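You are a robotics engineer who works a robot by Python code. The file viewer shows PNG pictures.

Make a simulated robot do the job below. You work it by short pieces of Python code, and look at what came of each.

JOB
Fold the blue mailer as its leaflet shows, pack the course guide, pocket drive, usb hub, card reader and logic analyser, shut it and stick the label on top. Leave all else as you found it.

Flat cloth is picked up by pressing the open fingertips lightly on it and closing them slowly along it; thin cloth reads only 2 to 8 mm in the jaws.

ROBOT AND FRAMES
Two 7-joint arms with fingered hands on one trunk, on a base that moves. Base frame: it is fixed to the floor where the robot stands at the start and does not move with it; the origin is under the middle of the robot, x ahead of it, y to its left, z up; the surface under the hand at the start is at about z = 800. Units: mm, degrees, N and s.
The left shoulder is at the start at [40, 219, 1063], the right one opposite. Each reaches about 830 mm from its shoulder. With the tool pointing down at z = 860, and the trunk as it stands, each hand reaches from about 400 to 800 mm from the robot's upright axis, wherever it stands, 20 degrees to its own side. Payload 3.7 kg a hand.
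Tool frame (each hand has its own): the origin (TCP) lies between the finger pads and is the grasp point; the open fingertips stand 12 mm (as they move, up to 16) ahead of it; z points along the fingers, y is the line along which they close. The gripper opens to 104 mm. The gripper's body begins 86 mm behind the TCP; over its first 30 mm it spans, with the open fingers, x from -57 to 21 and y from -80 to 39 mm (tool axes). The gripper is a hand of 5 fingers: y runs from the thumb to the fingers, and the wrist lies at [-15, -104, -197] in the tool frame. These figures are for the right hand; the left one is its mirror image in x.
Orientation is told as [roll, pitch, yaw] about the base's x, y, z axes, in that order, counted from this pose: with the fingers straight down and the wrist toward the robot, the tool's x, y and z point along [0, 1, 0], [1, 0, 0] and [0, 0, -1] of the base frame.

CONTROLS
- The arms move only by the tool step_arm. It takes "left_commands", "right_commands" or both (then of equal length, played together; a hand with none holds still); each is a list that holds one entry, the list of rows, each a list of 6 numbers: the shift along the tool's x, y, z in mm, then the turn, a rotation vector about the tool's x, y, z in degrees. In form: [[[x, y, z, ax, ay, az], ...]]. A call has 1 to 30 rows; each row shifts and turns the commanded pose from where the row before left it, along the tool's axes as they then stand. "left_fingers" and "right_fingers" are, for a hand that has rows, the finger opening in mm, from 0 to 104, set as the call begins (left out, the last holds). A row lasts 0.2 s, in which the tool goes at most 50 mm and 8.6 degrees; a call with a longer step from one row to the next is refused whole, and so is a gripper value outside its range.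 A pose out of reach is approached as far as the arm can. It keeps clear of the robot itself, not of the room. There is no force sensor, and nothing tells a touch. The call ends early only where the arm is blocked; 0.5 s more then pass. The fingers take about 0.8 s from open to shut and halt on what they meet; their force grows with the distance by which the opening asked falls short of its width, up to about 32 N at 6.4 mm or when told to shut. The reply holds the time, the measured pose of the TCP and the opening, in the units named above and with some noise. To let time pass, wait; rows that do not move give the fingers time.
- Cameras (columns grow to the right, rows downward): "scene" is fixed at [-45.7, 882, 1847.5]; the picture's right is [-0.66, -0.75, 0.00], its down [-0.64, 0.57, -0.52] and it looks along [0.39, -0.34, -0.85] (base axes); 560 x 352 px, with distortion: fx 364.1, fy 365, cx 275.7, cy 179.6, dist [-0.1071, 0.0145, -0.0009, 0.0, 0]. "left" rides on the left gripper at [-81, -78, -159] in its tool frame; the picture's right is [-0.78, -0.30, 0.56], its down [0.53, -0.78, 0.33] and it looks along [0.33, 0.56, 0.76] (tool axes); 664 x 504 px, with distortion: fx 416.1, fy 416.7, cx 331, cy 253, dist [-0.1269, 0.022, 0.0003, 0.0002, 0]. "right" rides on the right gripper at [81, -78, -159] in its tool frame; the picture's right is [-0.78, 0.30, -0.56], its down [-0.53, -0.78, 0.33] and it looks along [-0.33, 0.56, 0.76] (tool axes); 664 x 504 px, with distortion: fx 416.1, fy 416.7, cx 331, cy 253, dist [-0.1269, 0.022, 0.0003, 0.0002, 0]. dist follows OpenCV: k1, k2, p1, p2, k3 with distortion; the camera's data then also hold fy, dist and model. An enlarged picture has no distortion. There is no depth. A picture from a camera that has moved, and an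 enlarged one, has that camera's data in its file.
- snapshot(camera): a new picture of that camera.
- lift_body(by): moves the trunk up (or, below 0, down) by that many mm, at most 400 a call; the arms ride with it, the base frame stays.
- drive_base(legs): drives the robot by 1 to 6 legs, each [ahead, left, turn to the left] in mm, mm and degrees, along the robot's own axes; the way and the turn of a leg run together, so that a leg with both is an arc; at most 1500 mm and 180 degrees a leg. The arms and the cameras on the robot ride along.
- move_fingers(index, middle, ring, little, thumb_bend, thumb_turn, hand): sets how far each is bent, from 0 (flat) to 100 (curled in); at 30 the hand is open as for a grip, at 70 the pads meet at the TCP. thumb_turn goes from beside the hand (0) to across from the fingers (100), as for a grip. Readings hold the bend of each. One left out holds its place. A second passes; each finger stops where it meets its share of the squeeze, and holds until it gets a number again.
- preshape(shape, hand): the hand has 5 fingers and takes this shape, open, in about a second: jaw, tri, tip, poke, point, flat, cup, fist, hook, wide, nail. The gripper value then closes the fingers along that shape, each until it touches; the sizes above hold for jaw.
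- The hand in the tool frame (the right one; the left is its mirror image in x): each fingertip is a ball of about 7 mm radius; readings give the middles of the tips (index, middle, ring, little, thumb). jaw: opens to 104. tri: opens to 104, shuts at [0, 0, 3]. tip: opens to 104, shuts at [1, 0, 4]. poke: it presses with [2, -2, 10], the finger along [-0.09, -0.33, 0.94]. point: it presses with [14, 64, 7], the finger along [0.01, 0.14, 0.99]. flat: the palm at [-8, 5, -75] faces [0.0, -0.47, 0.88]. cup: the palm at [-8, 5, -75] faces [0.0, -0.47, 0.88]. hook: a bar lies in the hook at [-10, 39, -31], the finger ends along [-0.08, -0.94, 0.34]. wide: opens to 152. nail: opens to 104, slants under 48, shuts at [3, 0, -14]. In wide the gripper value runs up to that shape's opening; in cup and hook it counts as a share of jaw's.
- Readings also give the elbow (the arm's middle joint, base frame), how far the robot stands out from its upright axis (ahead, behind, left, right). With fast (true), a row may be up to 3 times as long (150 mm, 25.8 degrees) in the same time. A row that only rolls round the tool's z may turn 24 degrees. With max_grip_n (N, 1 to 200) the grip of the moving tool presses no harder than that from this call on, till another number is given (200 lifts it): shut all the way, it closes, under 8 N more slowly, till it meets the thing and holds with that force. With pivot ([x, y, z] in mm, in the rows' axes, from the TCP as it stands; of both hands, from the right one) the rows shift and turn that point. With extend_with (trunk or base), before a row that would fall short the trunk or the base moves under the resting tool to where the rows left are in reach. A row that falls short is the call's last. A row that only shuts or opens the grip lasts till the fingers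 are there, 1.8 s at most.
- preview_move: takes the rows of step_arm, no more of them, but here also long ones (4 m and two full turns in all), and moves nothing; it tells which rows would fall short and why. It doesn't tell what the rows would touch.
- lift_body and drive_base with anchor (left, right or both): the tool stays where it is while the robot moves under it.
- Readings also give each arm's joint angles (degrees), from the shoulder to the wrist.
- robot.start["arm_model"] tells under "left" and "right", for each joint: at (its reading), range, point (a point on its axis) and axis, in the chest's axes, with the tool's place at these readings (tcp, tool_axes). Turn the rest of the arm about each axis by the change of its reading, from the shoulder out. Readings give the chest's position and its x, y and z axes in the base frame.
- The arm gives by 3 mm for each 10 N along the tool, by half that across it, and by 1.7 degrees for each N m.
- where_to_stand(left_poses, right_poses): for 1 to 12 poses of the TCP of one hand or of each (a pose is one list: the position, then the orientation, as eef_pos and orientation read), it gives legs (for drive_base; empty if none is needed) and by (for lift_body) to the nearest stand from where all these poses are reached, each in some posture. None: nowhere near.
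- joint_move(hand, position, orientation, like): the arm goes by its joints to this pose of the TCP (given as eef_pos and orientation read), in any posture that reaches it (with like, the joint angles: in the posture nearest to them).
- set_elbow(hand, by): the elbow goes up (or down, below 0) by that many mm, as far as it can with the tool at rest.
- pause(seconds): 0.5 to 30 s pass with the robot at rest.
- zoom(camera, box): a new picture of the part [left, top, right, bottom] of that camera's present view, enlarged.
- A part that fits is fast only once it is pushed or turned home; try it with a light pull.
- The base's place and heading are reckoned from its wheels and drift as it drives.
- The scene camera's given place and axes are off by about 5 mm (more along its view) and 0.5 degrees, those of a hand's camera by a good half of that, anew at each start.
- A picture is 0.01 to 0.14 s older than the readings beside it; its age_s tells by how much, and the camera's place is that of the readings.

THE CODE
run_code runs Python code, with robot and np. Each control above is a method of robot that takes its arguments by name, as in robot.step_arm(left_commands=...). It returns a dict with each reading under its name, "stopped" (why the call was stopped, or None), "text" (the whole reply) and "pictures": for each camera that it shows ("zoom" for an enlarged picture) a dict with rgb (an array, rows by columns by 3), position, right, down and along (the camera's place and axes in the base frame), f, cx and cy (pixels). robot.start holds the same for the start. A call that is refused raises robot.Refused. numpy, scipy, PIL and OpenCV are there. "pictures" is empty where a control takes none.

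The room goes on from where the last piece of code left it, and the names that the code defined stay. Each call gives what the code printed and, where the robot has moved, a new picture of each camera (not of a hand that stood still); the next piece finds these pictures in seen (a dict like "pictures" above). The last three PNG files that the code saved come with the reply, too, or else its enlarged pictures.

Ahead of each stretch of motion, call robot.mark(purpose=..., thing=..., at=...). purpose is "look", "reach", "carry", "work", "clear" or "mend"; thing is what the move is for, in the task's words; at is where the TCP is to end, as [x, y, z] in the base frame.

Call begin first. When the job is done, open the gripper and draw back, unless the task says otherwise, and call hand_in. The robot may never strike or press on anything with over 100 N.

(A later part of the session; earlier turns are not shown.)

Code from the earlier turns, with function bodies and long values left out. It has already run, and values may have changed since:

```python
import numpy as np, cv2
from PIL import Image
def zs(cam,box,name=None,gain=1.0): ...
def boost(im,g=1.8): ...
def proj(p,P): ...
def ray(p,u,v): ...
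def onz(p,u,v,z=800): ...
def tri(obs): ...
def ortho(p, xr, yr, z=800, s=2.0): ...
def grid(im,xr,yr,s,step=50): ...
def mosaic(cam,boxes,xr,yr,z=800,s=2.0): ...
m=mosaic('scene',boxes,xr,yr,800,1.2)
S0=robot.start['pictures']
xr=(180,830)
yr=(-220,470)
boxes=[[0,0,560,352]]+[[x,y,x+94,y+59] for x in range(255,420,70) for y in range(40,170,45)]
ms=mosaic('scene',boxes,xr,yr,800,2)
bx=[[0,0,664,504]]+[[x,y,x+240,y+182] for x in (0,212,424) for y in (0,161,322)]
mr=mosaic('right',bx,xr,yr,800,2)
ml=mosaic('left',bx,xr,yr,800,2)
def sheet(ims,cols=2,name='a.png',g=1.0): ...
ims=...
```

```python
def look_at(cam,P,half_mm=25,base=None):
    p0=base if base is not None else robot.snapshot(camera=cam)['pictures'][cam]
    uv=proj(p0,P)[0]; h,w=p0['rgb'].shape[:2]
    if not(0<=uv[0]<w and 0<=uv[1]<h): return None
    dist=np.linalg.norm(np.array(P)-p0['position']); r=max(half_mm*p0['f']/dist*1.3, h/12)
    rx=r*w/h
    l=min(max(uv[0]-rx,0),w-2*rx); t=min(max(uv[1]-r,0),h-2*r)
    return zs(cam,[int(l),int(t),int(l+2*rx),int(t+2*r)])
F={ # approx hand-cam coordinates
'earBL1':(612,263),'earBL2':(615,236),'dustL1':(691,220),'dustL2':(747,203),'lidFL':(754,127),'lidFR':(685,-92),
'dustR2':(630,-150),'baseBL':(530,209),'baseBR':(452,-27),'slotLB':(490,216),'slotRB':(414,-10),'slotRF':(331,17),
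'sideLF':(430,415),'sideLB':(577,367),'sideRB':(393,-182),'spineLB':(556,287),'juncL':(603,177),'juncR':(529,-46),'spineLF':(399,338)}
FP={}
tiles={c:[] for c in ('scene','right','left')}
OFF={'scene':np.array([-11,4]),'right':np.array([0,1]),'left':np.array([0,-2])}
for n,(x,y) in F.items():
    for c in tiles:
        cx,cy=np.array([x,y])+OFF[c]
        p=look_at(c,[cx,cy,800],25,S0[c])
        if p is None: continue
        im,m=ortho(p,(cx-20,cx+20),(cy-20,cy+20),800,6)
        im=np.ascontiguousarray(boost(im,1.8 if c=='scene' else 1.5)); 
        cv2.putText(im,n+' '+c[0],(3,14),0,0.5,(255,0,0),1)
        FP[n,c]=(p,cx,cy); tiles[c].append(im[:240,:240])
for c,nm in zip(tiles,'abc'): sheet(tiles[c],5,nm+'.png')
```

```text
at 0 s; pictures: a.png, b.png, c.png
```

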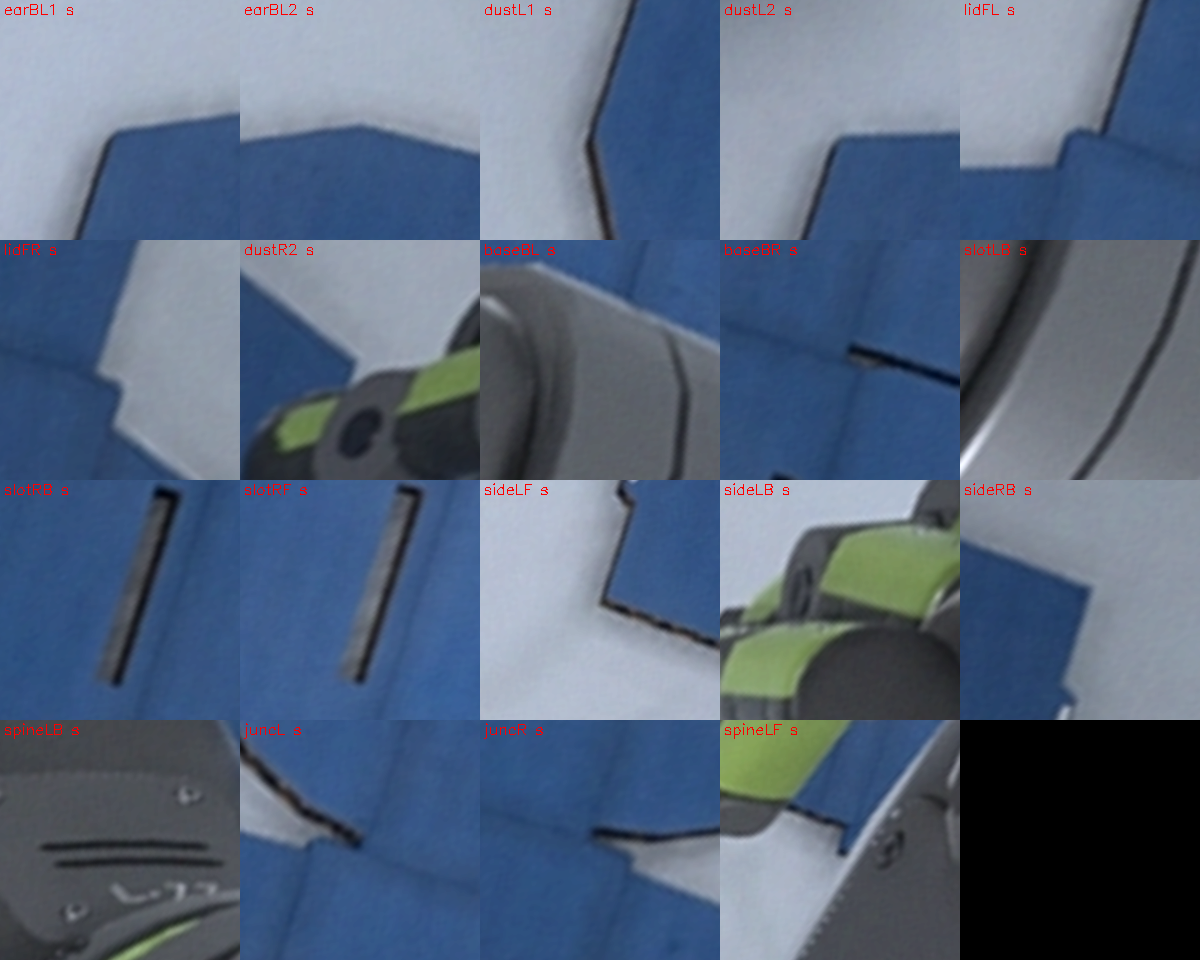

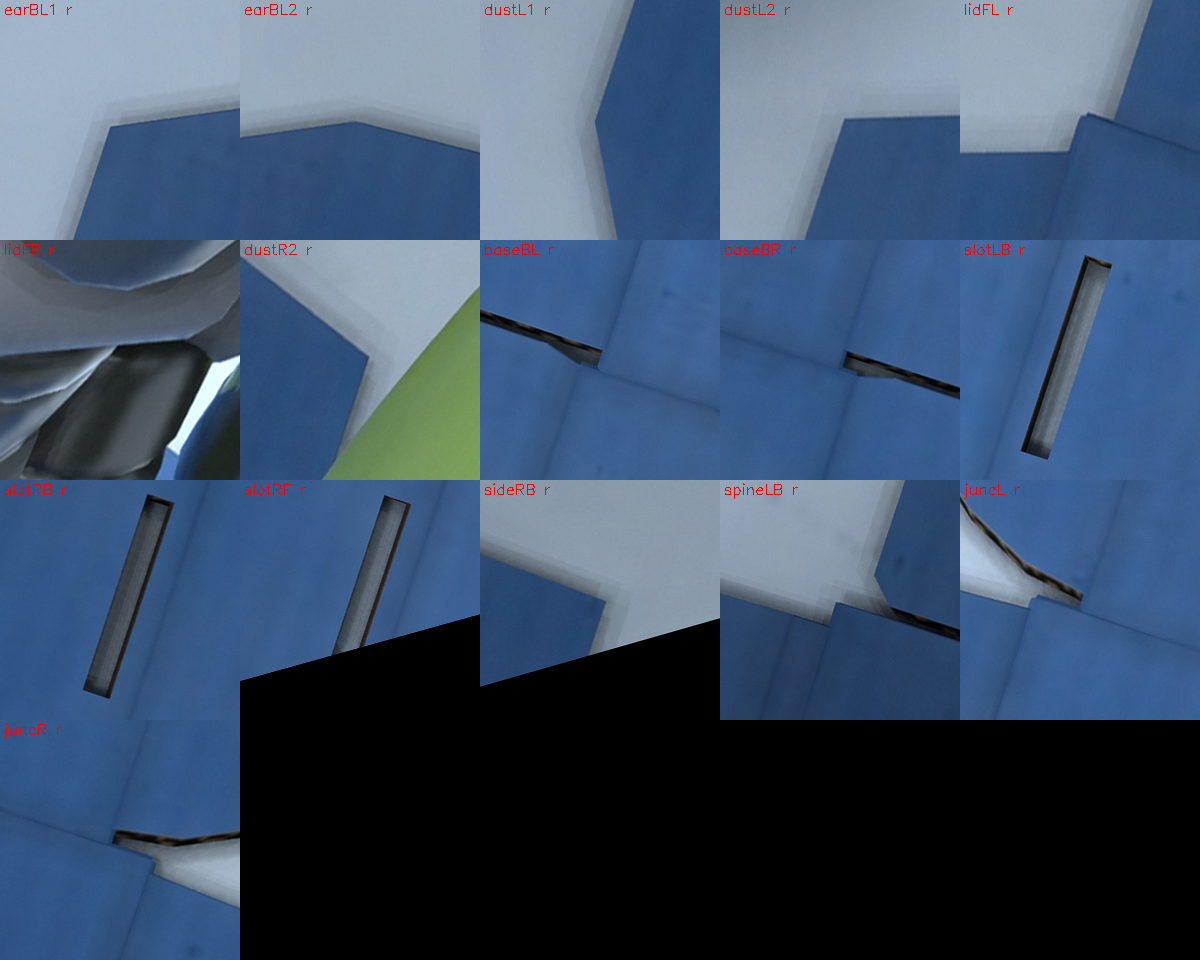

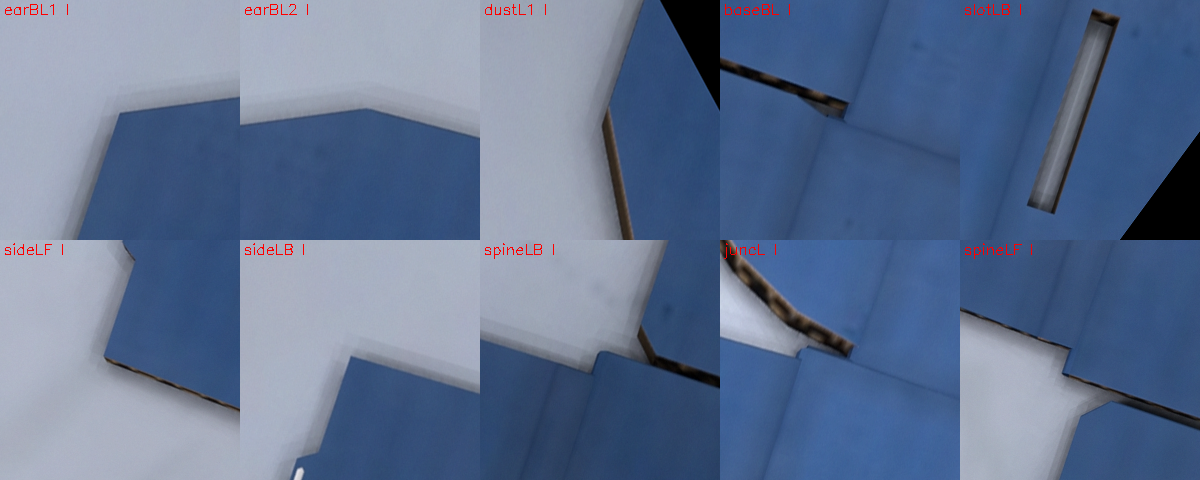

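```python
from scipy.optimize import least_squares
from scipy.spatial.transform import Rotation as Rot
clicks={('earBL1','scene'):(112,134),('earBL2','scene'):(362-240,125),('dustL1','scene'):(595-480,143),('dustL2','scene'):(839-720,137),('lidFL','scene'):(1077-960,129),
('dustR2','scene'):(357-240,360-240),('baseBR','scene'):(851-720,345-240),('slotRB','scene'):(180,492-480),('slotRF','scene'):(423-240,489-480),('sideLF','scene'):(604-480,598-480),('sideRB','scene'):(1091-960,590-480),('juncL','scene'):(362-240,836-720),('juncR','scene'):(594-480,828-720),
('earBL1','right'):(111,127),('earBL2','right'):(356-240,122),('dustL1','right'):(596-480,122),('dustL2','right'):(845-720,119),('lidFL','right'):(1086-960,114),('dustR2','right'):(369-240,357-240),
('baseBL','right'):(602-480,352-240),('baseBR','right'):(847-720,351-240),('slotLB','right'):(1085-960,256-240),('slotRB','right'):(174,503-480),('slotRF','right'):(410-240,504-480),('sideRB','right'):(605-480,602-480),('spineLB','right'):(837-720,602-480),('juncL','right'):(1082-960,595-480),('juncR','right'):(116,830-720),
('earBL1','left'):(121,113),('earBL2','left'):(367-240,108),('dustL1','left'):(610-480,108),('baseBL','left'):(849-720,104),('slotLB','left'):(1093-960,9),('sideLF','left'):(105,355-240),('spineLB','left'):(601-480,351-240),('juncL','left'):(854-720,344-240)}
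obs={}
for (n,c),(u,v) in clicks.items():
    p,cx,cy=FP[n,c]; G=np.array([cx+20-v/6,cy+20-u/6,800.]); d=G-p['position']; obs[n,c]=(p['position'].copy(),d/np.linalg.norm(d))
names=sorted({n for n,c in obs}); cams=['scene','right','left']
flat=['baseBL','baseBR','slotLB','slotRB','slotRF']
def res(x,allflat=False):
    r=[];C=x[:18].reshape(3,6);P=x[19:].reshape(-1,3);z0=x[18]
    for (n,c),(o,d) in obs.items():
        k=cams.index(c);oo=o+C[k,:3];dd=Rot.from_rotvec(np.radians(C[k,3:])).apply(d)
        e=np.cross(P[names.index(n)]-oo,dd); r+=list(e/(0.3 if c=='scene' else 0.15))
    for k,c in enumerate(cams):
        s=1 if c=='scene' else .6
        r+=list(C[k,:3]/(4*s))+list(C[k,3:]/(.35*s))
    for n in names: r.append((P[names.index(n),2]-z0)/(0.1 if (n in flat or allflat) else 5))
    return np.array(r)
x0=np.r_[np.zeros(18),802,np.array([list(F[n])+[802] for n in names]).ravel()]
for af in (False,True):
    s=least_squares(res,x0,args=(af,)); print('cost',s.cost,'z0',s.x[18], np.sqrt(np.linalg.inv(s.jac.T@s.jac)[18,18])); print(s.x[:18].reshape(3,6).round(2))
    for n,P in zip(names,s.x[19:].reshape(-1,3)): print(n,P.round(1))
sc=S0['scene']
print('right wall base',onz(sc,520,300,0),onz(sc,559,333,0),'back wall base',onz(sc,0,352,0),onz(sc,58,318,0))
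print('table corners',onz(sc,333,26),onz(sc,455,108),onz(sc,10,218))
```

```text
cost 13.89630712267407 z0 801.8578053136395 2.541448127473399
[[-0.99 -2.5  -0.11  0.14 -0.65 -0.16]
 [ 0.22 -0.85  1.07  0.06  0.05 -0.1 ]
 [ 0.14  1.75 -1.03 -0.01  0.03  0.09]]
baseBL [531.  208.8 801.8]
baseBR [452.8 -27.4 801.9]
dustL1 [688.7 220.2 802.7]
dustL2 [745.9 201.7 802. ]
dustR2 [ 629.2 -150.7  801.5]
earBL1 [610.1 264.1 802.2]
earBL2 [613.7 236.3 802.5]
juncL [603.2 176.6 802. ]
juncR [529.7 -44.7 801.7]
lidFL [753.9 125.8 801.8]
sideLF [429.4 416.6 802.9]
sideRB [ 392.  -182.1  801.1]
slotLB [507.  215.1 801.9]
slotRB [429.6 -18.2 801.9]
slotRF [346.7   9.5 801.9]
spineLB [555.6 287.4 801.5]
cost 17.25000900439328 z0 802.1301837662112 2.4579096416446427
[[-0.87 -1.04 -0.98  0.06 -0.64 -0.18]
 [ 0.05 -0.51  1.25 -0.02  0.07 -0.13]
 [ 0.26  0.88 -0.9   0.01  0.1   0.16]]
baseBL [530.6 208.5 802.1]
baseBR [452.4 -27.6 802.1]
dustL1 [688.8 219.8 802.2]
dustL2 [745.5 201.4 802.1]
dustR2 [ 628.6 -150.9  802.1]
earBL1 [609.9 263.7 802.1]
earBL2 [613.7 236.  802.2]
juncL [602.8 176.3 802.1]
juncR [529.3 -44.9 802.1]
lidFL [753.3 125.5 802.1]
sideLF [429.3 416.1 802.1]
sideRB [ 391.4 -181.9  802.1]
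slotLB [506.6 214.8 802.1]
slotRB [429.3 -18.4 802.1]
slotRF [346.4   9.3 802.1]
spineLB [555.  287.  802.1]
right wall base [-599.28707621 -329.93263113    0.        ] [-8.43165782e+02 -3.36825887e+02 -2.27373675e-13] back wall base [ 951.17040788 1826.55392892    0.        ] [ 910.96690836 1505.7615928     0.        ]
table corners [ 879.35791276 -290.85278145  800.        ] [ 208.84844576 -289.42630962  800.        ] [ 907.78385492 1228.90055319  800.        ]
at 0 s; pictures: none, as the robot has not moved
```

```python
CS=s.x[:18].reshape(3,6).copy()
def fix(p,cam):
    p=dict(p)
    if cam=='scene':
        R=Rot.from_rotvec(np.radians(CS[0,3:]))
        p['position']=p['position']+CS[0,:3]
        for k in('right','down','along'): p[k]=R.apply(p[k])
    return p
def zs(cam,box): return fix(robot.zoom(camera=cam,box=[int(b) for b in box])['pictures']['zoom'],cam)
def snap(cam): return fix(robot.snapshot(camera=cam)['pictures'][cam],cam)
def Rz(a): return Rot.from_euler('z',a,degrees=True).as_matrix()
BX={'o':np.array([411.,117.,800.]),'yaw':-18.4}
def W(u,v,h=0,B=None):
    B=B or BX; return B['o']+Rz(B['yaw'])@np.array([u,v,h],float)
def toB(P,B=None):
    B=B or BX; return Rz(B['yaw']).T@(np.array(P,float)-B['o'])
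def orthoB(p,ur,vr,h=2,s=2.0):
    us=np.arange(ur[1],ur[0],-1/s); vs=np.arange(vr[1],vr[0],-1/s)
    X,Y=np.meshgrid(us,vs,indexing='ij')
    P=np.stack([X.ravel(),Y.ravel(),np.full(X.size,h)],1)@Rz(BX['yaw']).T+BX['o']
    uv=proj(p,P).reshape(X.shape+(2,)).astype(np.float32)
    im=cv2.remap(p['rgb'],uv[...,0],uv[...,1],cv2.INTER_CUBIC)
    hh,w=p['rgb'].shape[:2]
    return im,(uv[...,0]>=0)&(uv[...,0]<w-1)&(uv[...,1]>=0)&(uv[...,1]<hh-1)
def mosB(cam,boxes,ur,vr,h=2,s=2.0):
    out=None
    for b in boxes:
        p=zs(cam,b); im,m=orthoB(p,ur,vr,h,s)
        if out is None: out=np.zeros_like(im)
        elif m.sum()>100:
            mm=m&(out.sum(2)>0)
            if mm.sum()>100: im=np.clip(im*(out[mm].mean()/max(im[mm].mean(),1)),0,255).astype(np.uint8)
        out[m]=im[m]
    return out
ur=(-200,420);vr=(-320,320)
a=mosB('scene',boxes,ur,vr,2,2.5); b=mosB('right',bx,ur,vr,2,2.5); c=mosB('left',bx,ur,vr,2,2.5)
Image.fromarray(grid(boost(a,2.2),ur,vr,2.5,40)).save('a.png')
b[(c.sum(2)>0)&(np.arange(b.shape[1])[None,:]<430)]=c[(c.sum(2)>0)&(np.arange(b.shape[1])[None,:]<430)]
Image.fromarray(grid(boost(b,1.7),ur,vr,2.5,40)).save('b.png')
```

```text
at 0 s; pictures: a.png, b.png
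```

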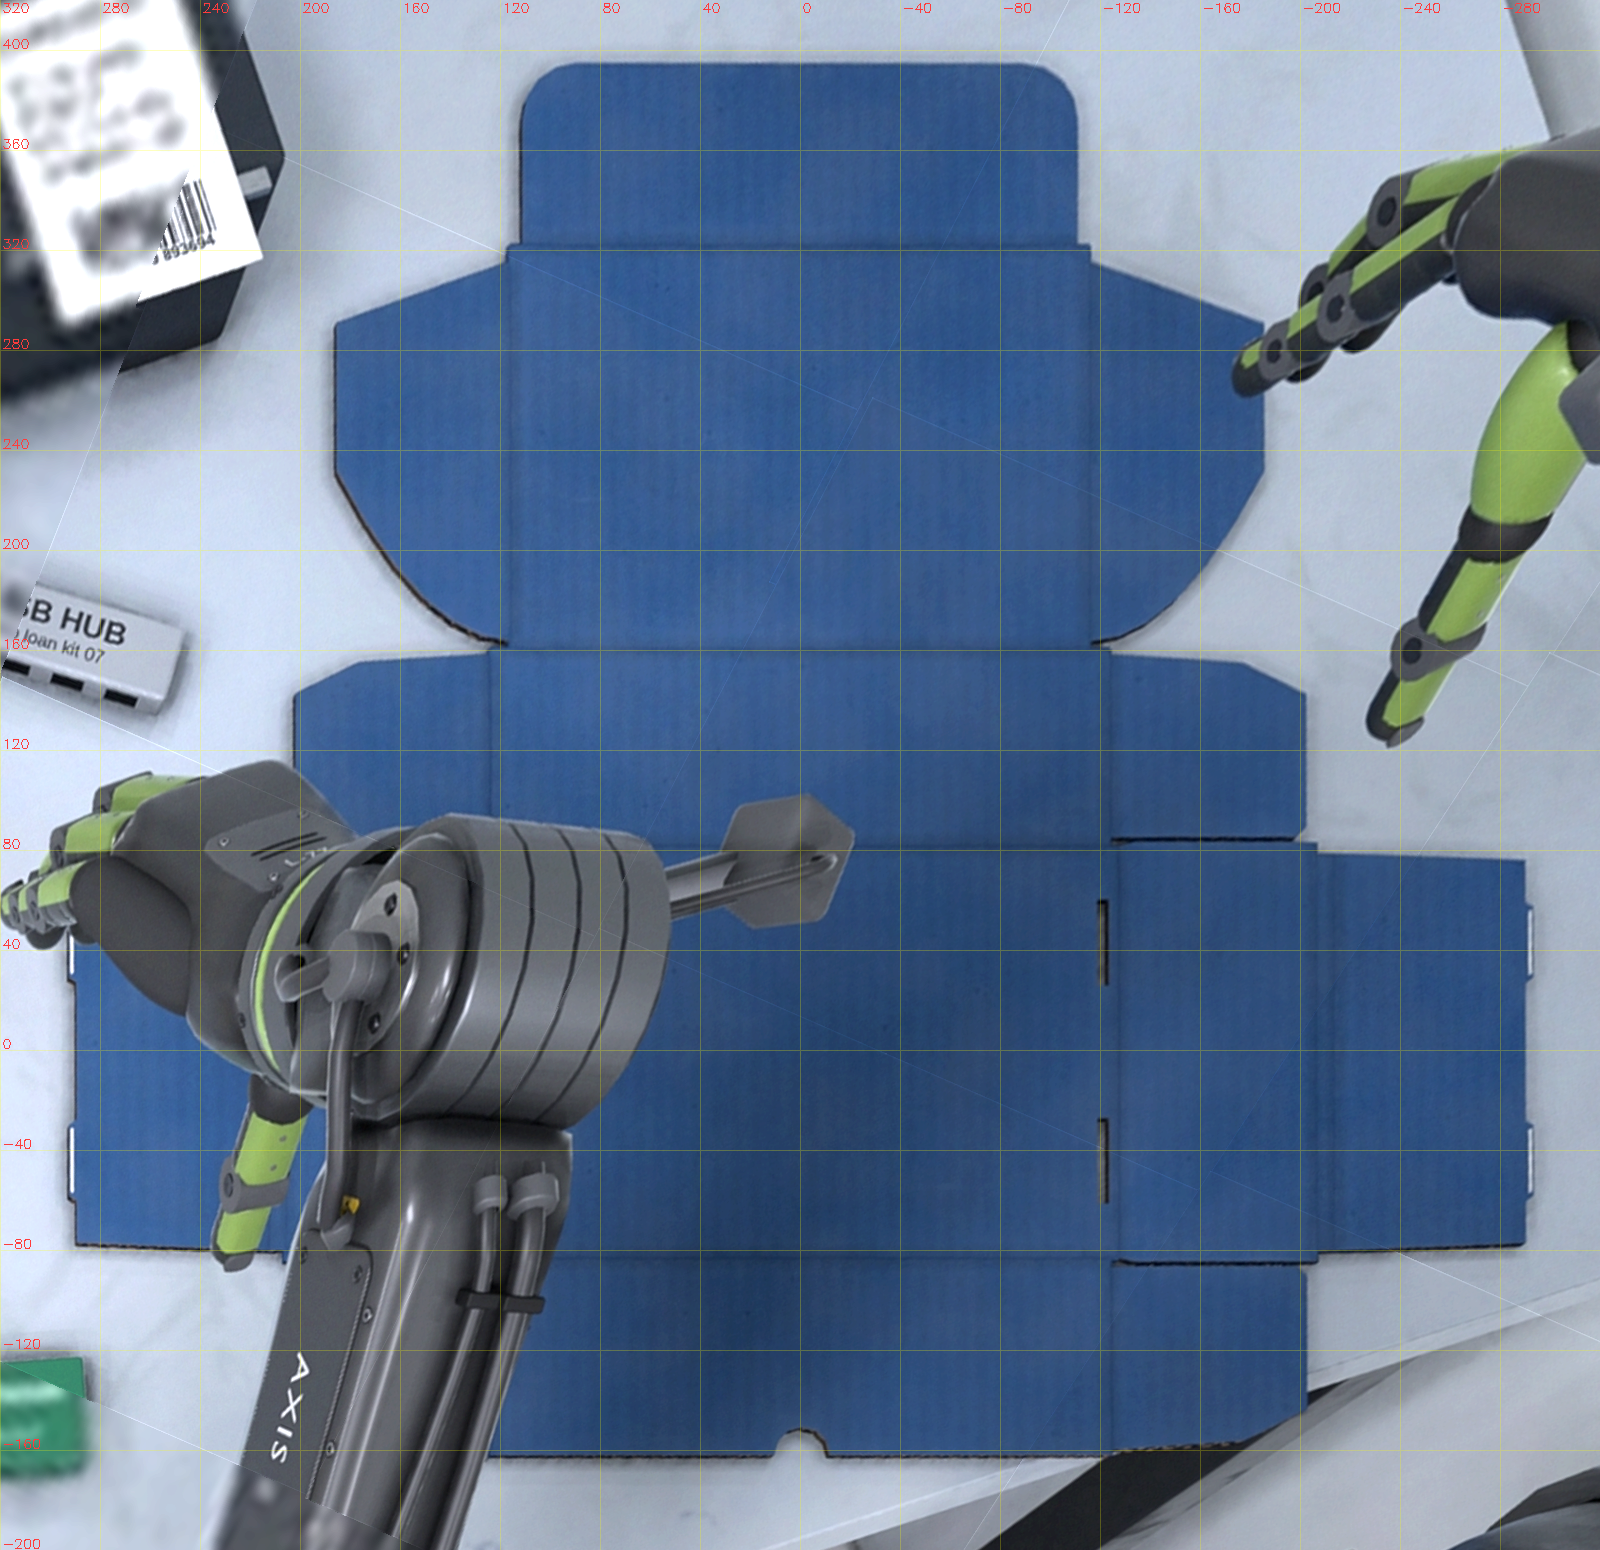

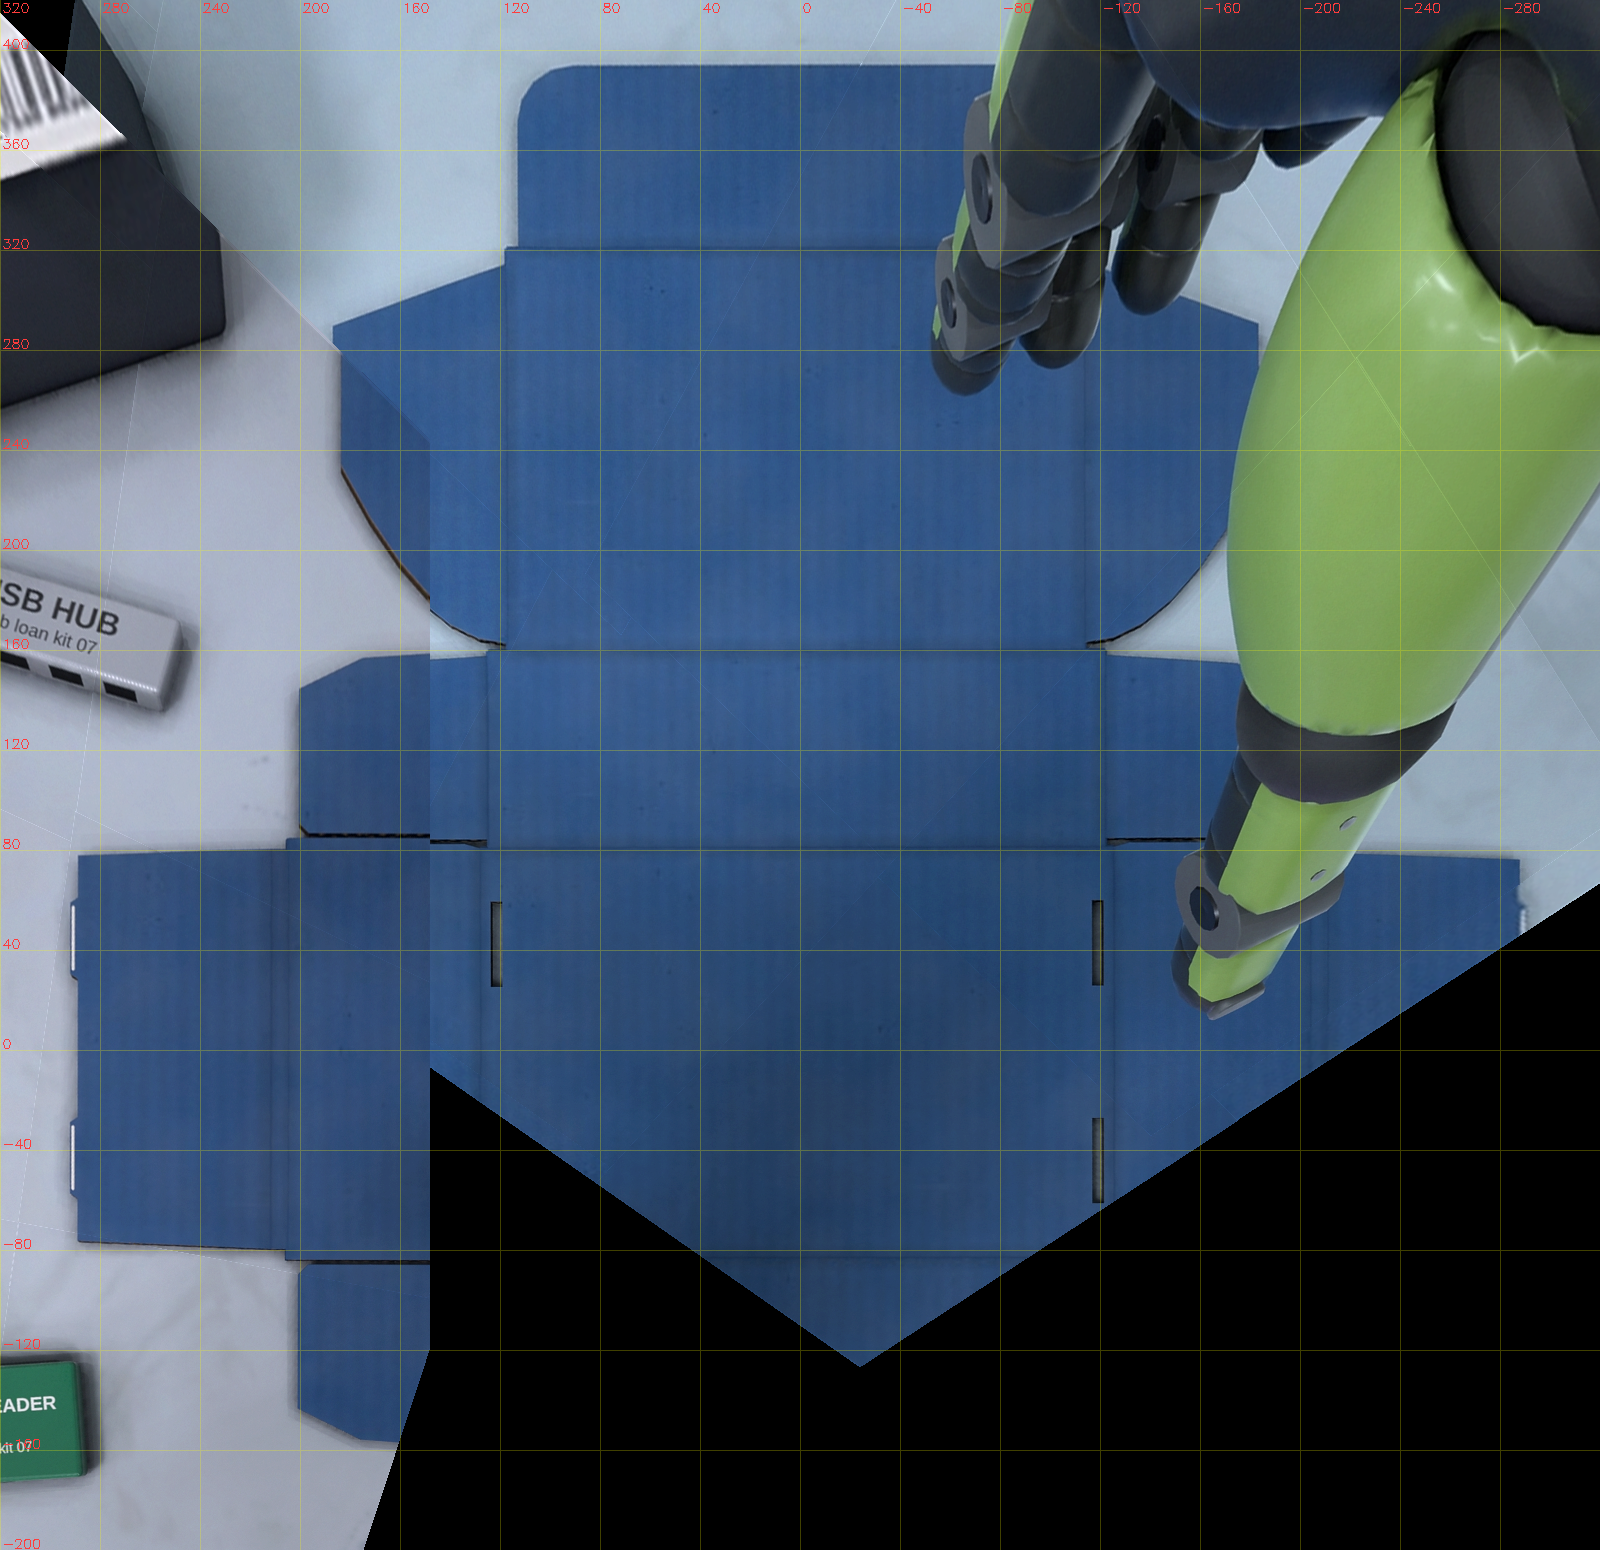

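```python
BX['o']=W(-0.7,0.3)
AM=robot.start['arm_model']
R0=np.array([[0,1,0],[1,0,0],[0,0,-1.]]).T
def ori2R(o): return Rot.from_euler('xyz',o,degrees=True).as_matrix()@R0
def R2ori(R): return Rot.from_matrix(R@R0.T).as_euler('xyz',degrees=True)
def rodr(a,t):
    K=np.array([[0,-a[2],a[1]],[a[2],0,-a[0]],[-a[1],a[0],0]]); return np.eye(3)+np.sin(t)*K+(1-np.cos(t))*K@K
MD={h:dict(at=np.array(AM[h]['at']),pt=np.array(AM[h]['point']),ax=np.array([np.array(a)/np.linalg.norm(a) for a in AM[h]['axis']]),tcp=np.array(AM[h]['tcp']),R=Rot.from_matrix(np.array(AM[h]['tool_axes']).T).as_matrix(),rg=np.array(AM[h]['range'])) for h in AM}
def fk(h,q):
    m=MD[h];R=np.eye(3);t=np.zeros(3);pts=[];axs=[]
    for i in range(7):
        pts.append(R@m['pt'][i]+t);axs.append(R@m['ax'][i])
        Ri=rodr(m['ax'][i],np.radians(q[i]-m['at'][i])); t=R@(m['pt'][i]-Ri@m['pt'][i])+t; R=R@Ri
    return R@m['tcp']+t,R@m['R'],np.array(pts),np.array(axs)
QN=np.array([20,50,10,100,60,-60,10.])
def ik(h,p,R,q0=QN,qpref=None,it=60):
    q=np.array(q0,float);rg=MD[h]['rg']
    for k in range(it):
        P,Rr,pts,axs=fk(h,q)
        e=np.r_[(p-P)/300,Rot.from_matrix(R@Rr.T).as_rotvec()]
        J=np.vstack([np.cross(axs,P-pts).T/300,axs.T])
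        Ji=J.T@np.linalg.inv(J@J.T+1e-3*np.eye(6))
        mid=rg.mean(1);half=(rg[:,1]-rg[:,0])/2;xx=(q-mid)/half
        g=-xx**5*0.6 if qpref is None else np.radians(qpref-q)*0.2
        dq=Ji@e+(np.eye(7)-Ji@J)@g*(k<it-8)
        dq*=min(1,0.35/np.abs(dq).max()) if np.abs(dq).max()>0 else 1
        q=np.clip(q+np.degrees(dq),rg[:,0],rg[:,1])
    P,Rr,pts,axs=fk(h,q)
    return q,np.linalg.norm(p-P)+np.degrees(Rot.from_matrix(R@Rr.T).magnitude()),pts
def RB(yaw=0,pitch=0,roll=0):
    # tool orientation in box axes: pitch>0 tips the fingers forward (away from wrist side), then yaw
    return Rz(yaw)@Rot.from_euler('x',roll,degrees=True).as_matrix()@Rot.from_euler('y',-pitch,degrees=True).as_matrix()@R0
print(RB(0,45).round(2))
tests=[('left',(0,60,12),RB(-40)),('left',(0,60,12),RB(-90)),('right',(-150,-120,20),RB(20,50)),('right',(-50,-100,70),RB(20,-20)),('left',(120,200,30),RB(-90,40)),('left',(0,290,30),RB(-90,40)),('left',(0,120,60),RB(-90,0)),('right',(0,-120,60),RB(90,0)),('right',(-80,-260,30),RB(0,40)),('left',(330,120,20),RB(-60,30)),('right',(0,-60,12),RB(40)),('left',(100,100,120),RB(0,30))]
for D,H in ((500,262),(500,400),(560,400),(440,400)):
    print('D',D,'H',H)
    for h,p,R in tests:
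        q,e,pts=ik(h,np.array(p)+[D,0,-H],R)
        print(h,p,q.round(0),round(e,1),'elbow',(pts[3]-[D,0,-H]).round(0))
```

```text
[[ 0.    0.71  0.71]
 [ 1.    0.    0.  ]
 [ 0.    0.71 -0.71]]
D 500 H 262
left (0, 60, 12) [ 68.  37. -71. 105.  58. -65.  27.] 0.0 elbow [-213.  392.  169.]
left (0, 60, 12) [ 68.  31. -66.  84.  95. -73. -45.] 0.0 elbow [-196.  364.  166.]
right (-150, -120, 20) [-33.  22. -14. 144.  -9. -20.  18.] 5.3 elbow [-608. -333.    3.]
right (-50, -100, 70) [ 95.  36. -91. 106.  81. -80.  51.] 0.0 elbow [-194. -392.  285.]
left (120, 200, 30) [  66.   21.  -16.   22.   98. -102.  -96.] 35.6 elbow [-181.  325.  158.]
left (0, 290, 30) [  48.   41.  -23.   49.  122. -103.  -90.] 0.0 elbow [-269.  421.  114.]
left (0, 120, 60) [ 73.  39. -65.  85. 103. -77. -48.] 0.0 elbow [-211.  402.  198.]
right (0, -120, 60) [ 74.  38. -65.  85. 103. -77. -47.] 0.0 elbow [-209. -404.  197.]
right (-80, -260, 30) [-20.  27.   3. 143.   0. -47.  26.] 0.0 elbow [-537. -364.  -12.]
left (330, 120, 20) [ 78.   3. -21.   2.  90. -62. -90.] 132.4 elbow [-147.  224.  214.]
right (0, -60, 12) [ 68.  36. -72. 105.  58. -66.  27.] 0.0 elbow [-211. -393.  168.]
left (100, 100, 120) [ 54.  26. -49. 109.   6. -81.  53.] 0.0 elbow [-217.  342.  103.]
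D 500 H 400
left (0, 60, 12) [ 41.  29. -58.  95.  41. -59.  13.] 0.0 elbow [-265.  358.  194.]
left (0, 60, 12) [ 52.  25. -61.  72.  85. -67. -58.] 0.0 elbow [-223.  335.  227.]
right (-150, -120, 20) [-34.  20. -17. 117.  34.   8. -27.] 0.0 elbow [-611. -322.  139.]
right (-50, -100, 70) [ 71.  35. -86. 102.  60. -76.  49.] 0.0 elbow [-204. -387.  313.]
left (120, 200, 30) [  53.   20.  -15.   24.   97.  -98. -106.] 79.4 elbow [-208.  320.  238.]
left (0, 290, 30) [  58.   27.  -21.    2.  100. -110. -125.] 12.8 elbow [-209.  356.  267.]
left (0, 120, 60) [ 56.  35. -60.  79.  92. -71. -59.] 0.0 elbow [-232.  383.  257.]
right (0, -120, 60) [ 56.  34. -61.  79.  92. -71. -58.] 0.0 elbow [-230. -386.  256.]
right (-80, -260, 30) [-26.  15.   1. 120.  -7. -17.  21.] 0.0 elbow [-579. -302.  116.]
left (330, 120, 20) [  67.    1.  -17.    2.   93.  -59. -102.] 179.8 elbow [-162.  214.  294.]
right (0, -60, 12) [ 42.  29. -58.  95.  41. -60.  14.] 0.0 elbow [-263. -359.  193.]
left (100, 100, 120) [ 31.  19. -41. 101. -12. -63.  49.] 0.0 elbow [-290.  309.  149.]
D 560 H 400
left (0, 60, 12) [ 48.  24. -58.  79.  48. -56.   4.] 0.0 elbow [-294.  329.  209.]
left (0, 60, 12) [ 58.  15. -58.  49.  87. -70. -71.] 0.0 elbow [-252.  281.  245.]
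right (-150, -120, 20) [-23.  17. -16. 112.  23.   2. -15.] 0.0 elbow [-623. -308.  112.]
right (-50, -100, 70) [ 71.  29. -83.  87.  63. -74.  39.] 0.0 elbow [-249. -359.  310.]
left (120, 200, 30) [  57.   19.  -14.   22.   96.  -98. -105.] 130.4 elbow [-258.  314.  251.]
left (0, 290, 30) [  49.   29.  -14.   26.  101. -105. -109.] 60.6 elbow [-296.  367.  234.]
left (0, 120, 60) [ 61.  25. -59.  57.  93. -75. -69.] 0.0 elbow [-257.  334.  268.]
right (0, -120, 60) [ 61.  24. -59.  57.  93. -75. -69.] 0.0 elbow [-256. -336.  267.]
right (-80, -260, 30) [-14.  18.  -3. 112.  -9. -21.  26.] 0.0 elbow [-577. -316.  102.]
left (330, 120, 20) [  68.   -1.  -18.    2.   93.  -58. -101.] 245.1 elbow [-221.  203.  298.]
right (0, -60, 12) [ 48.  23. -58.  79.  48. -56.   5.] 0.0 elbow [-293. -330.  208.]
left (100, 100, 120) [ 41.  18. -46.  86.  -8. -56.  53.] 0.0 elbow [-308.  302.  181.]
D 440 H 400
left (0, 60, 12) [ 35.  34. -58. 108.  35. -63.  21.] 0.0 elbow [-236.  380.  184.]
left (0, 60, 12) [ 47.  32. -63.  90.  81. -64. -48.] 0.0 elbow [-192.  372.  219.]
right (-150, -120, 20) [-36.  37. -33. 121.  67.  30. -57.] 0.0 elbow [-539. -403.  179.]
right (-50, -100, 70) [ 70.  39. -89. 116.  57. -78.  59.] 0.0 elbow [-157. -405.  313.]
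left (120, 200, 30) [  61.   18.  -16.    2.   94. -101. -120.] 26.2 elbow [-126.  309.  271.]
left (0, 290, 30) [  32.   39.  -20.   46.  118. -101. -107.] 0.0 elbow [-253.  411.  197.]
left (0, 120, 60) [ 51.  43. -61.  95.  90. -67. -50.] 0.0 elbow [-205.  419.  253.]
right (0, -120, 60) [ 51.  42. -61.  96.  90. -67. -49.] 0.0 elbow [-203. -421.  252.]
right (-80, -260, 30) [-38.  11.   5. 126.   2. -11.  10.] 0.0 elbow [-579. -281.  143.]
left (330, 120, 20) [  66.    3.  -16.    3.   93.  -59. -103.] 112.8 elbow [-104.  228.  288.]
right (0, -60, 12) [ 36.  33. -59. 108.  35. -63.  21.] 0.0 elbow [-233. -381.  183.]
left (100, 100, 120) [ 21.  18. -37. 114. -17. -68.  45.] 0.0 elbow [-278.  306.  122.]
at 0 s; pictures: none, as the robot has not moved
```

```python
LAST=[robot.start]; CMD={}
def pose(h,r=None):
    r=r or LAST[0]; return np.array(r[h+'_eef_pos'],float),ori2R(r[h+'_orientation'])
def sync(hs=('left','right')):
    for h in hs: CMD[h]=pose(h)
def tips(h,r=None):
    r=r or LAST[0]; p,R=pose(h,r); return p+np.array(r[h+'_fingertips'])@R.T
def rep(hs=('left','right'),tp=False):
    r=LAST[0]
    print('t',r['time_s'],'stopped',r['stopped'],'chest',r['chest position'])
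    for h in hs:
        p,R=pose(h); c=CMD.get(h,(p,R))
        print(h,'B',toB(p).round(1),'err',(Rz(BX['yaw']).T@(p-c[0])).round(1),round(np.degrees(Rot.from_matrix(R@c[1].T).magnitude()),1),'gap',r[h+'_finger_gap'],'q',np.round(r[h+'_joint angles']).astype(int),'elbow',np.round(r[h+'_elbow']).astype(int))
        if tp: print('   tipsB',[toB(t).round(1).tolist() for t in tips(h)],'\n   tipsT',r[h+'_fingertips'],r[h+'_bend'])
def do(f,**k):
    r=f(**k); LAST[0]=r; return r
robot.mark(purpose='reach',thing='blue mailer',at=W(-10,60,100).tolist())
r=do(robot.drive_base,legs=[[-91,262,-18.4]]); print(r['text'])
r=do(robot.lift_body,by=90); print(r['text'])
sync(); rep()
```

```text
time_s: 2.7
left_eef_pos: [470.7, 557.8, 959.4]
left_orientation: [-0.1, 0.1, -18.3]
left_finger_gap: 103.8
left_shape: jaw
left_bend: [30.0, 30.0, 30.0, 30.0, 30.0, 97.0]
left_fingertips: [[-5.7, 58.0, 3.0], [10.9, 59.4, 4.0], [27.8, 60.3, -0.2], [43.7, 57.6, -19.1], [0.2, -59.5, 2.4]]
left_joint angles: [11.0, 73.0, 22.0, 116.6, 74.2, -92.5, 19.3]
left_elbow: [190.8, 746.9, 983.7]
right_eef_pos: [371.7, 190.8, 1006.3]
right_orientation: [0.0, 0.1, -18.5]
right_finger_gap: 103.4
right_shape: jaw
right_bend: [30.0, 30.0, 30.0, 30.0, 30.0, 97.0]
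right_fingertips: [[5.6, 57.9, 3.5], [-11.1, 58.9, 3.7], [-27.7, 58.6, 0.5], [-42.7, 57.0, -19.2], [0.3, -59.4, 2.1]]
right_joint angles: [113.6, 10.6, -86.6, 105.3, -102.5, 94.3, -86.1]
right_elbow: [185.2, -74.7, 1188.2]
trunk travel left (down, up): [-300.0, 171.0]
robot x, y, heading: [-47.7, 276.4, -18.4]
stands out: [499.0, 399.0, 597.0, 308.0]
chest position: [-44.5, 275.7, 1062.3]
chest axes: [[0.9492, -0.3146, -0.001], [0.3146, 0.9492, -0.0021], [0.0016, 0.0017, 1.0]]
time_s: 4.3
left_eef_pos: [470.3, 557.8, 1047.3]
left_orientation: [-0.1, 0.1, -18.3]
left_finger_gap: 103.8
left_shape: jaw
left_bend: [30.0, 30.0, 30.0, 30.0, 30.0, 97.0]
left_fingertips: [[-5.7, 58.0, 3.0], [10.9, 59.4, 4.0], [27.8, 60.3, -0.2], [43.7, 57.6, -19.1], [0.2, -59.5, 2.4]]
left_joint angles: [10.7, 72.7, 22.5, 116.8, 74.0, -92.7, 19.2]
left_elbow: [187.4, 748.1, 1070.4]
right_eef_pos: [370.8, 190.3, 1094.8]
right_orientation: [0.0, 0.1, -18.4]
right_finger_gap: 103.4
right_shape: jaw
right_bend: [30.0, 30.0, 30.0, 30.0, 30.0, 97.0]
right_fingertips: [[5.6, 57.9, 3.5], [-11.1, 58.9, 3.7], [-27.7, 58.6, 0.5], [-42.7, 57.0, -19.2], [0.3, -59.4, 2.1]]
right_joint angles: [113.6, 10.6, -86.7, 105.5, -102.4, 94.2, -85.9]
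right_elbow: [182.1, -72.8, 1282.7]
trunk travel left (down, up): [-390.0, 81.0]
robot x, y, heading: [-47.7, 276.4, -18.4]
stands out: [499.0, 350.0, 597.0, 308.0]
chest position: [-46.3, 274.8, 1152.8]
chest axes: [[0.9492, -0.3146, -0.0015], [0.3146, 0.9492, -0.0023], [0.0021, 0.0017, 1.0]]
t 4.3 stopped None chest [-46.3, 274.8, 1152.8]
left B [-82.2 436.7 247.3] err [0. 0. 0.] 0.0 gap 103.8 q [ 11  73  22 117  74 -93  19] elbow [ 187  748 1070]
right B [-60.6  56.6 294.8] err [0. 0. 0.] 0.0 gap 103.4 q [ 114   11  -87  106 -102   94  -86] elbow [ 182  -73 1283]
at 4 s; pictures: scene, right, left
```

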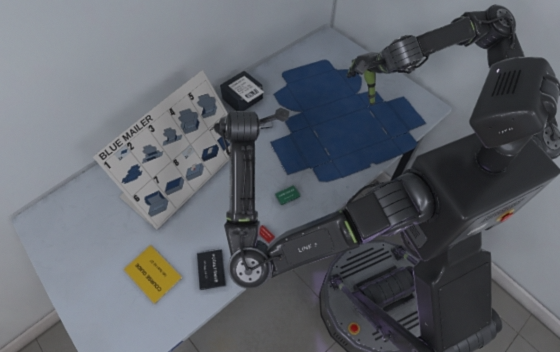

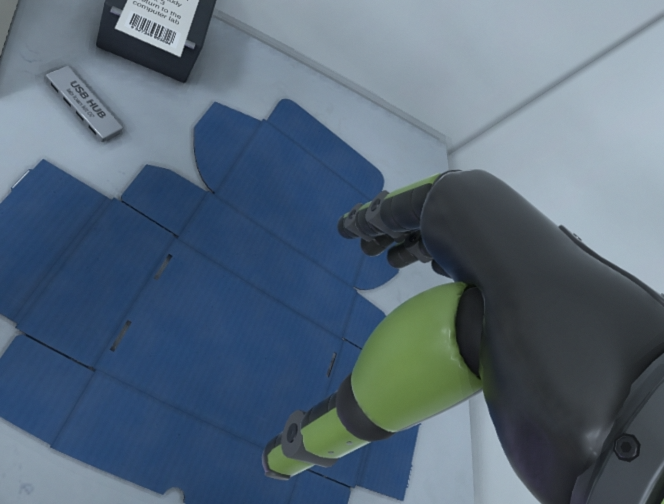

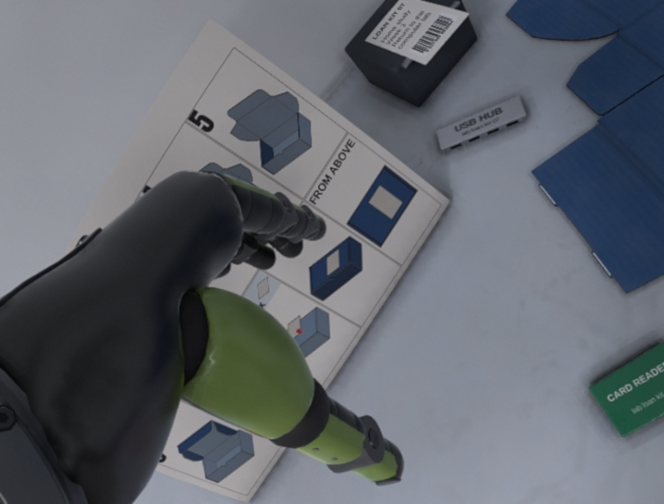

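```python
def rx(a): return Rot.from_euler('x',a,degrees=True).as_matrix()
def ry(a): return Rot.from_euler('y',a,degrees=True).as_matrix()
UB=82.2;VS=126.6;VE=123.5
ANG=dict(F=0,K=0,eFL=0,eFR=0,eKL=0,eKR=0,oL=0,sL=0,iL=0,oR=0,sR=0,iR=0,lid=0,tuck=0,dL=0,dR=0)
def panels(A=None):
    A={**ANG,**(A or {})}; out={}
    def T(R,t): return (R,np.array(t,float))
    def C(a,b): return (a[0]@b[0],a[0]@b[1]+a[1])
    def add(n,Tf,pts): out[n]=np.array([[p[0],p[1],0.] for p in pts])@Tf[0].T+Tf[1]
    I=T(np.eye(3),[0,0,1.5])
    add('base',I,[(-UB,-VS),(UB,-VS),(UB,VS),(-UB,VS)])
    for s,n in((1,'L'),(-1,'R')):
        for k,su in(('F',-1),('K',1)): add('slot'+n+k,I,[(su*26,s*118),(su*60,s*118),(su*60,s*122.5),(su*26,s*122.5)])
    for k,su in(('F',-1),('K',1)):
        Tw=C(I,T(ry(-su*A[k]),[su*UB,0,0]))
        add(k,Tw,[(0,-VE),(su*79,-VE)]+([(-79,-11),(-71,-7),(-68.5,0),(-71,7),(-79,11)] if k=='F' else [])+[(su*79,VE),(0,VE)])
        for s,n in((1,'L'),(-1,'R')):
            Te=C(Tw,T(rx(s*A['e'+k+n]),[0,s*VE,0]))
            add('e'+k+n,Te,[(su*2.5,0),(su*2.5,s*74),(su*7,s*78.5),(su*61,s*78.5),(su*73,s*54),(su*76.5,0)])
        if k=='K':
            Tl=C(Tw,T(ry(-A['lid']),[79,0,0])); add('lid',Tl,[(0,-116.3),(160.5,-116.3),(160.5,116.3),(0,116.3)])
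            Tt=C(Tl,T(ry(-A['tuck']),[160.5,0,0])); add('tuck',Tt,[(0,-111.5),(52,-111.5),(62,-109),(70,-101),(73.5,-90),(73.5,90),(70,101),(62,109),(52,111.5),(0,111.5)])
            for s,n in((1,'L'),(-1,'R')):
                Td=C(Tl,T(rx(s*A['d'+n]),[0,s*115.8,0])); add('d'+n,Td,[(2,0),(4,s*11),(12,s*26),(27,s*42),(47,s*57),(71,s*69.5),(129,s*69.5),(153,0)])
    for s,n in((1,'L'),(-1,'R')):
        To=C(I,T(rx(s*A['o'+n]),[0,s*VS,0])); add('o'+n,To,[(-84,0),(-84,s*79.5),(84,s*79.5),(84,0)])
        Ts=C(To,T(rx(s*A['s'+n]),[0,s*79.5,0])); add('s'+n,Ts,[(-80,0),(-80,s*6),(80,s*6),(80,0)])
        Ti=C(Ts,T(rx(s*A['i'+n]),[0,s*6,0])); add('i'+n,Ti,[(-80,0),(-77,s*77.5),(-60,s*77.5),(-58,s*81),(-30,s*81),(-28,s*77.5),(28,s*77.5),(30,s*81),(58,s*81),(60,s*77.5),(77,s*77.5),(80,0)])
    return out
def overlay(p,A=None,B=None,g=1.6,sc=1.5,extra=None,only=None):
    B=B or BX
    im=cv2.resize(boost(p['rgb'],g),None,fx=sc,fy=sc,interpolation=cv2.INTER_CUBIC)
    for n,P in panels(A).items():
        if only and n not in only: continue
        Pw=P@Rz(B['yaw']).T+B['o']; Q=np.vstack([np.linspace(Pw[i],Pw[(i+1)%len(Pw)],6) for i in range(len(Pw))])
        uv=(proj(p,Q)+.5)*sc-.5
        for a,b in zip(uv[:-1],uv[1:]):
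            if np.abs(a).max()<4000 and np.abs(b).max()<4000: cv2.line(im,tuple((a*16).astype(int).tolist()),tuple((b*16).astype(int).tolist()),(255,200,0),1,cv2.LINE_AA,4)
    for e in (extra if extra is not None else []):
        a=(proj(p,e)[0]+.5)*sc-.5
        if np.abs(a).max()<4000: cv2.circle(im,tuple(a.astype(int).tolist()),3,(255,0,0),-1)
    return im
BOXZ=[250,35,450,200]
sheet([overlay(snap('right')),overlay(zs('scene',BOXZ),g=2,sc=1.7),overlay(snap('left')),cv2.resize(boost(zs('left',[200,70,440,320])['rgb'],1.4),None,fx=1.5,fy=1.5)],2,'a.png')
```

```text
at 4 s; pictures: a.png
```

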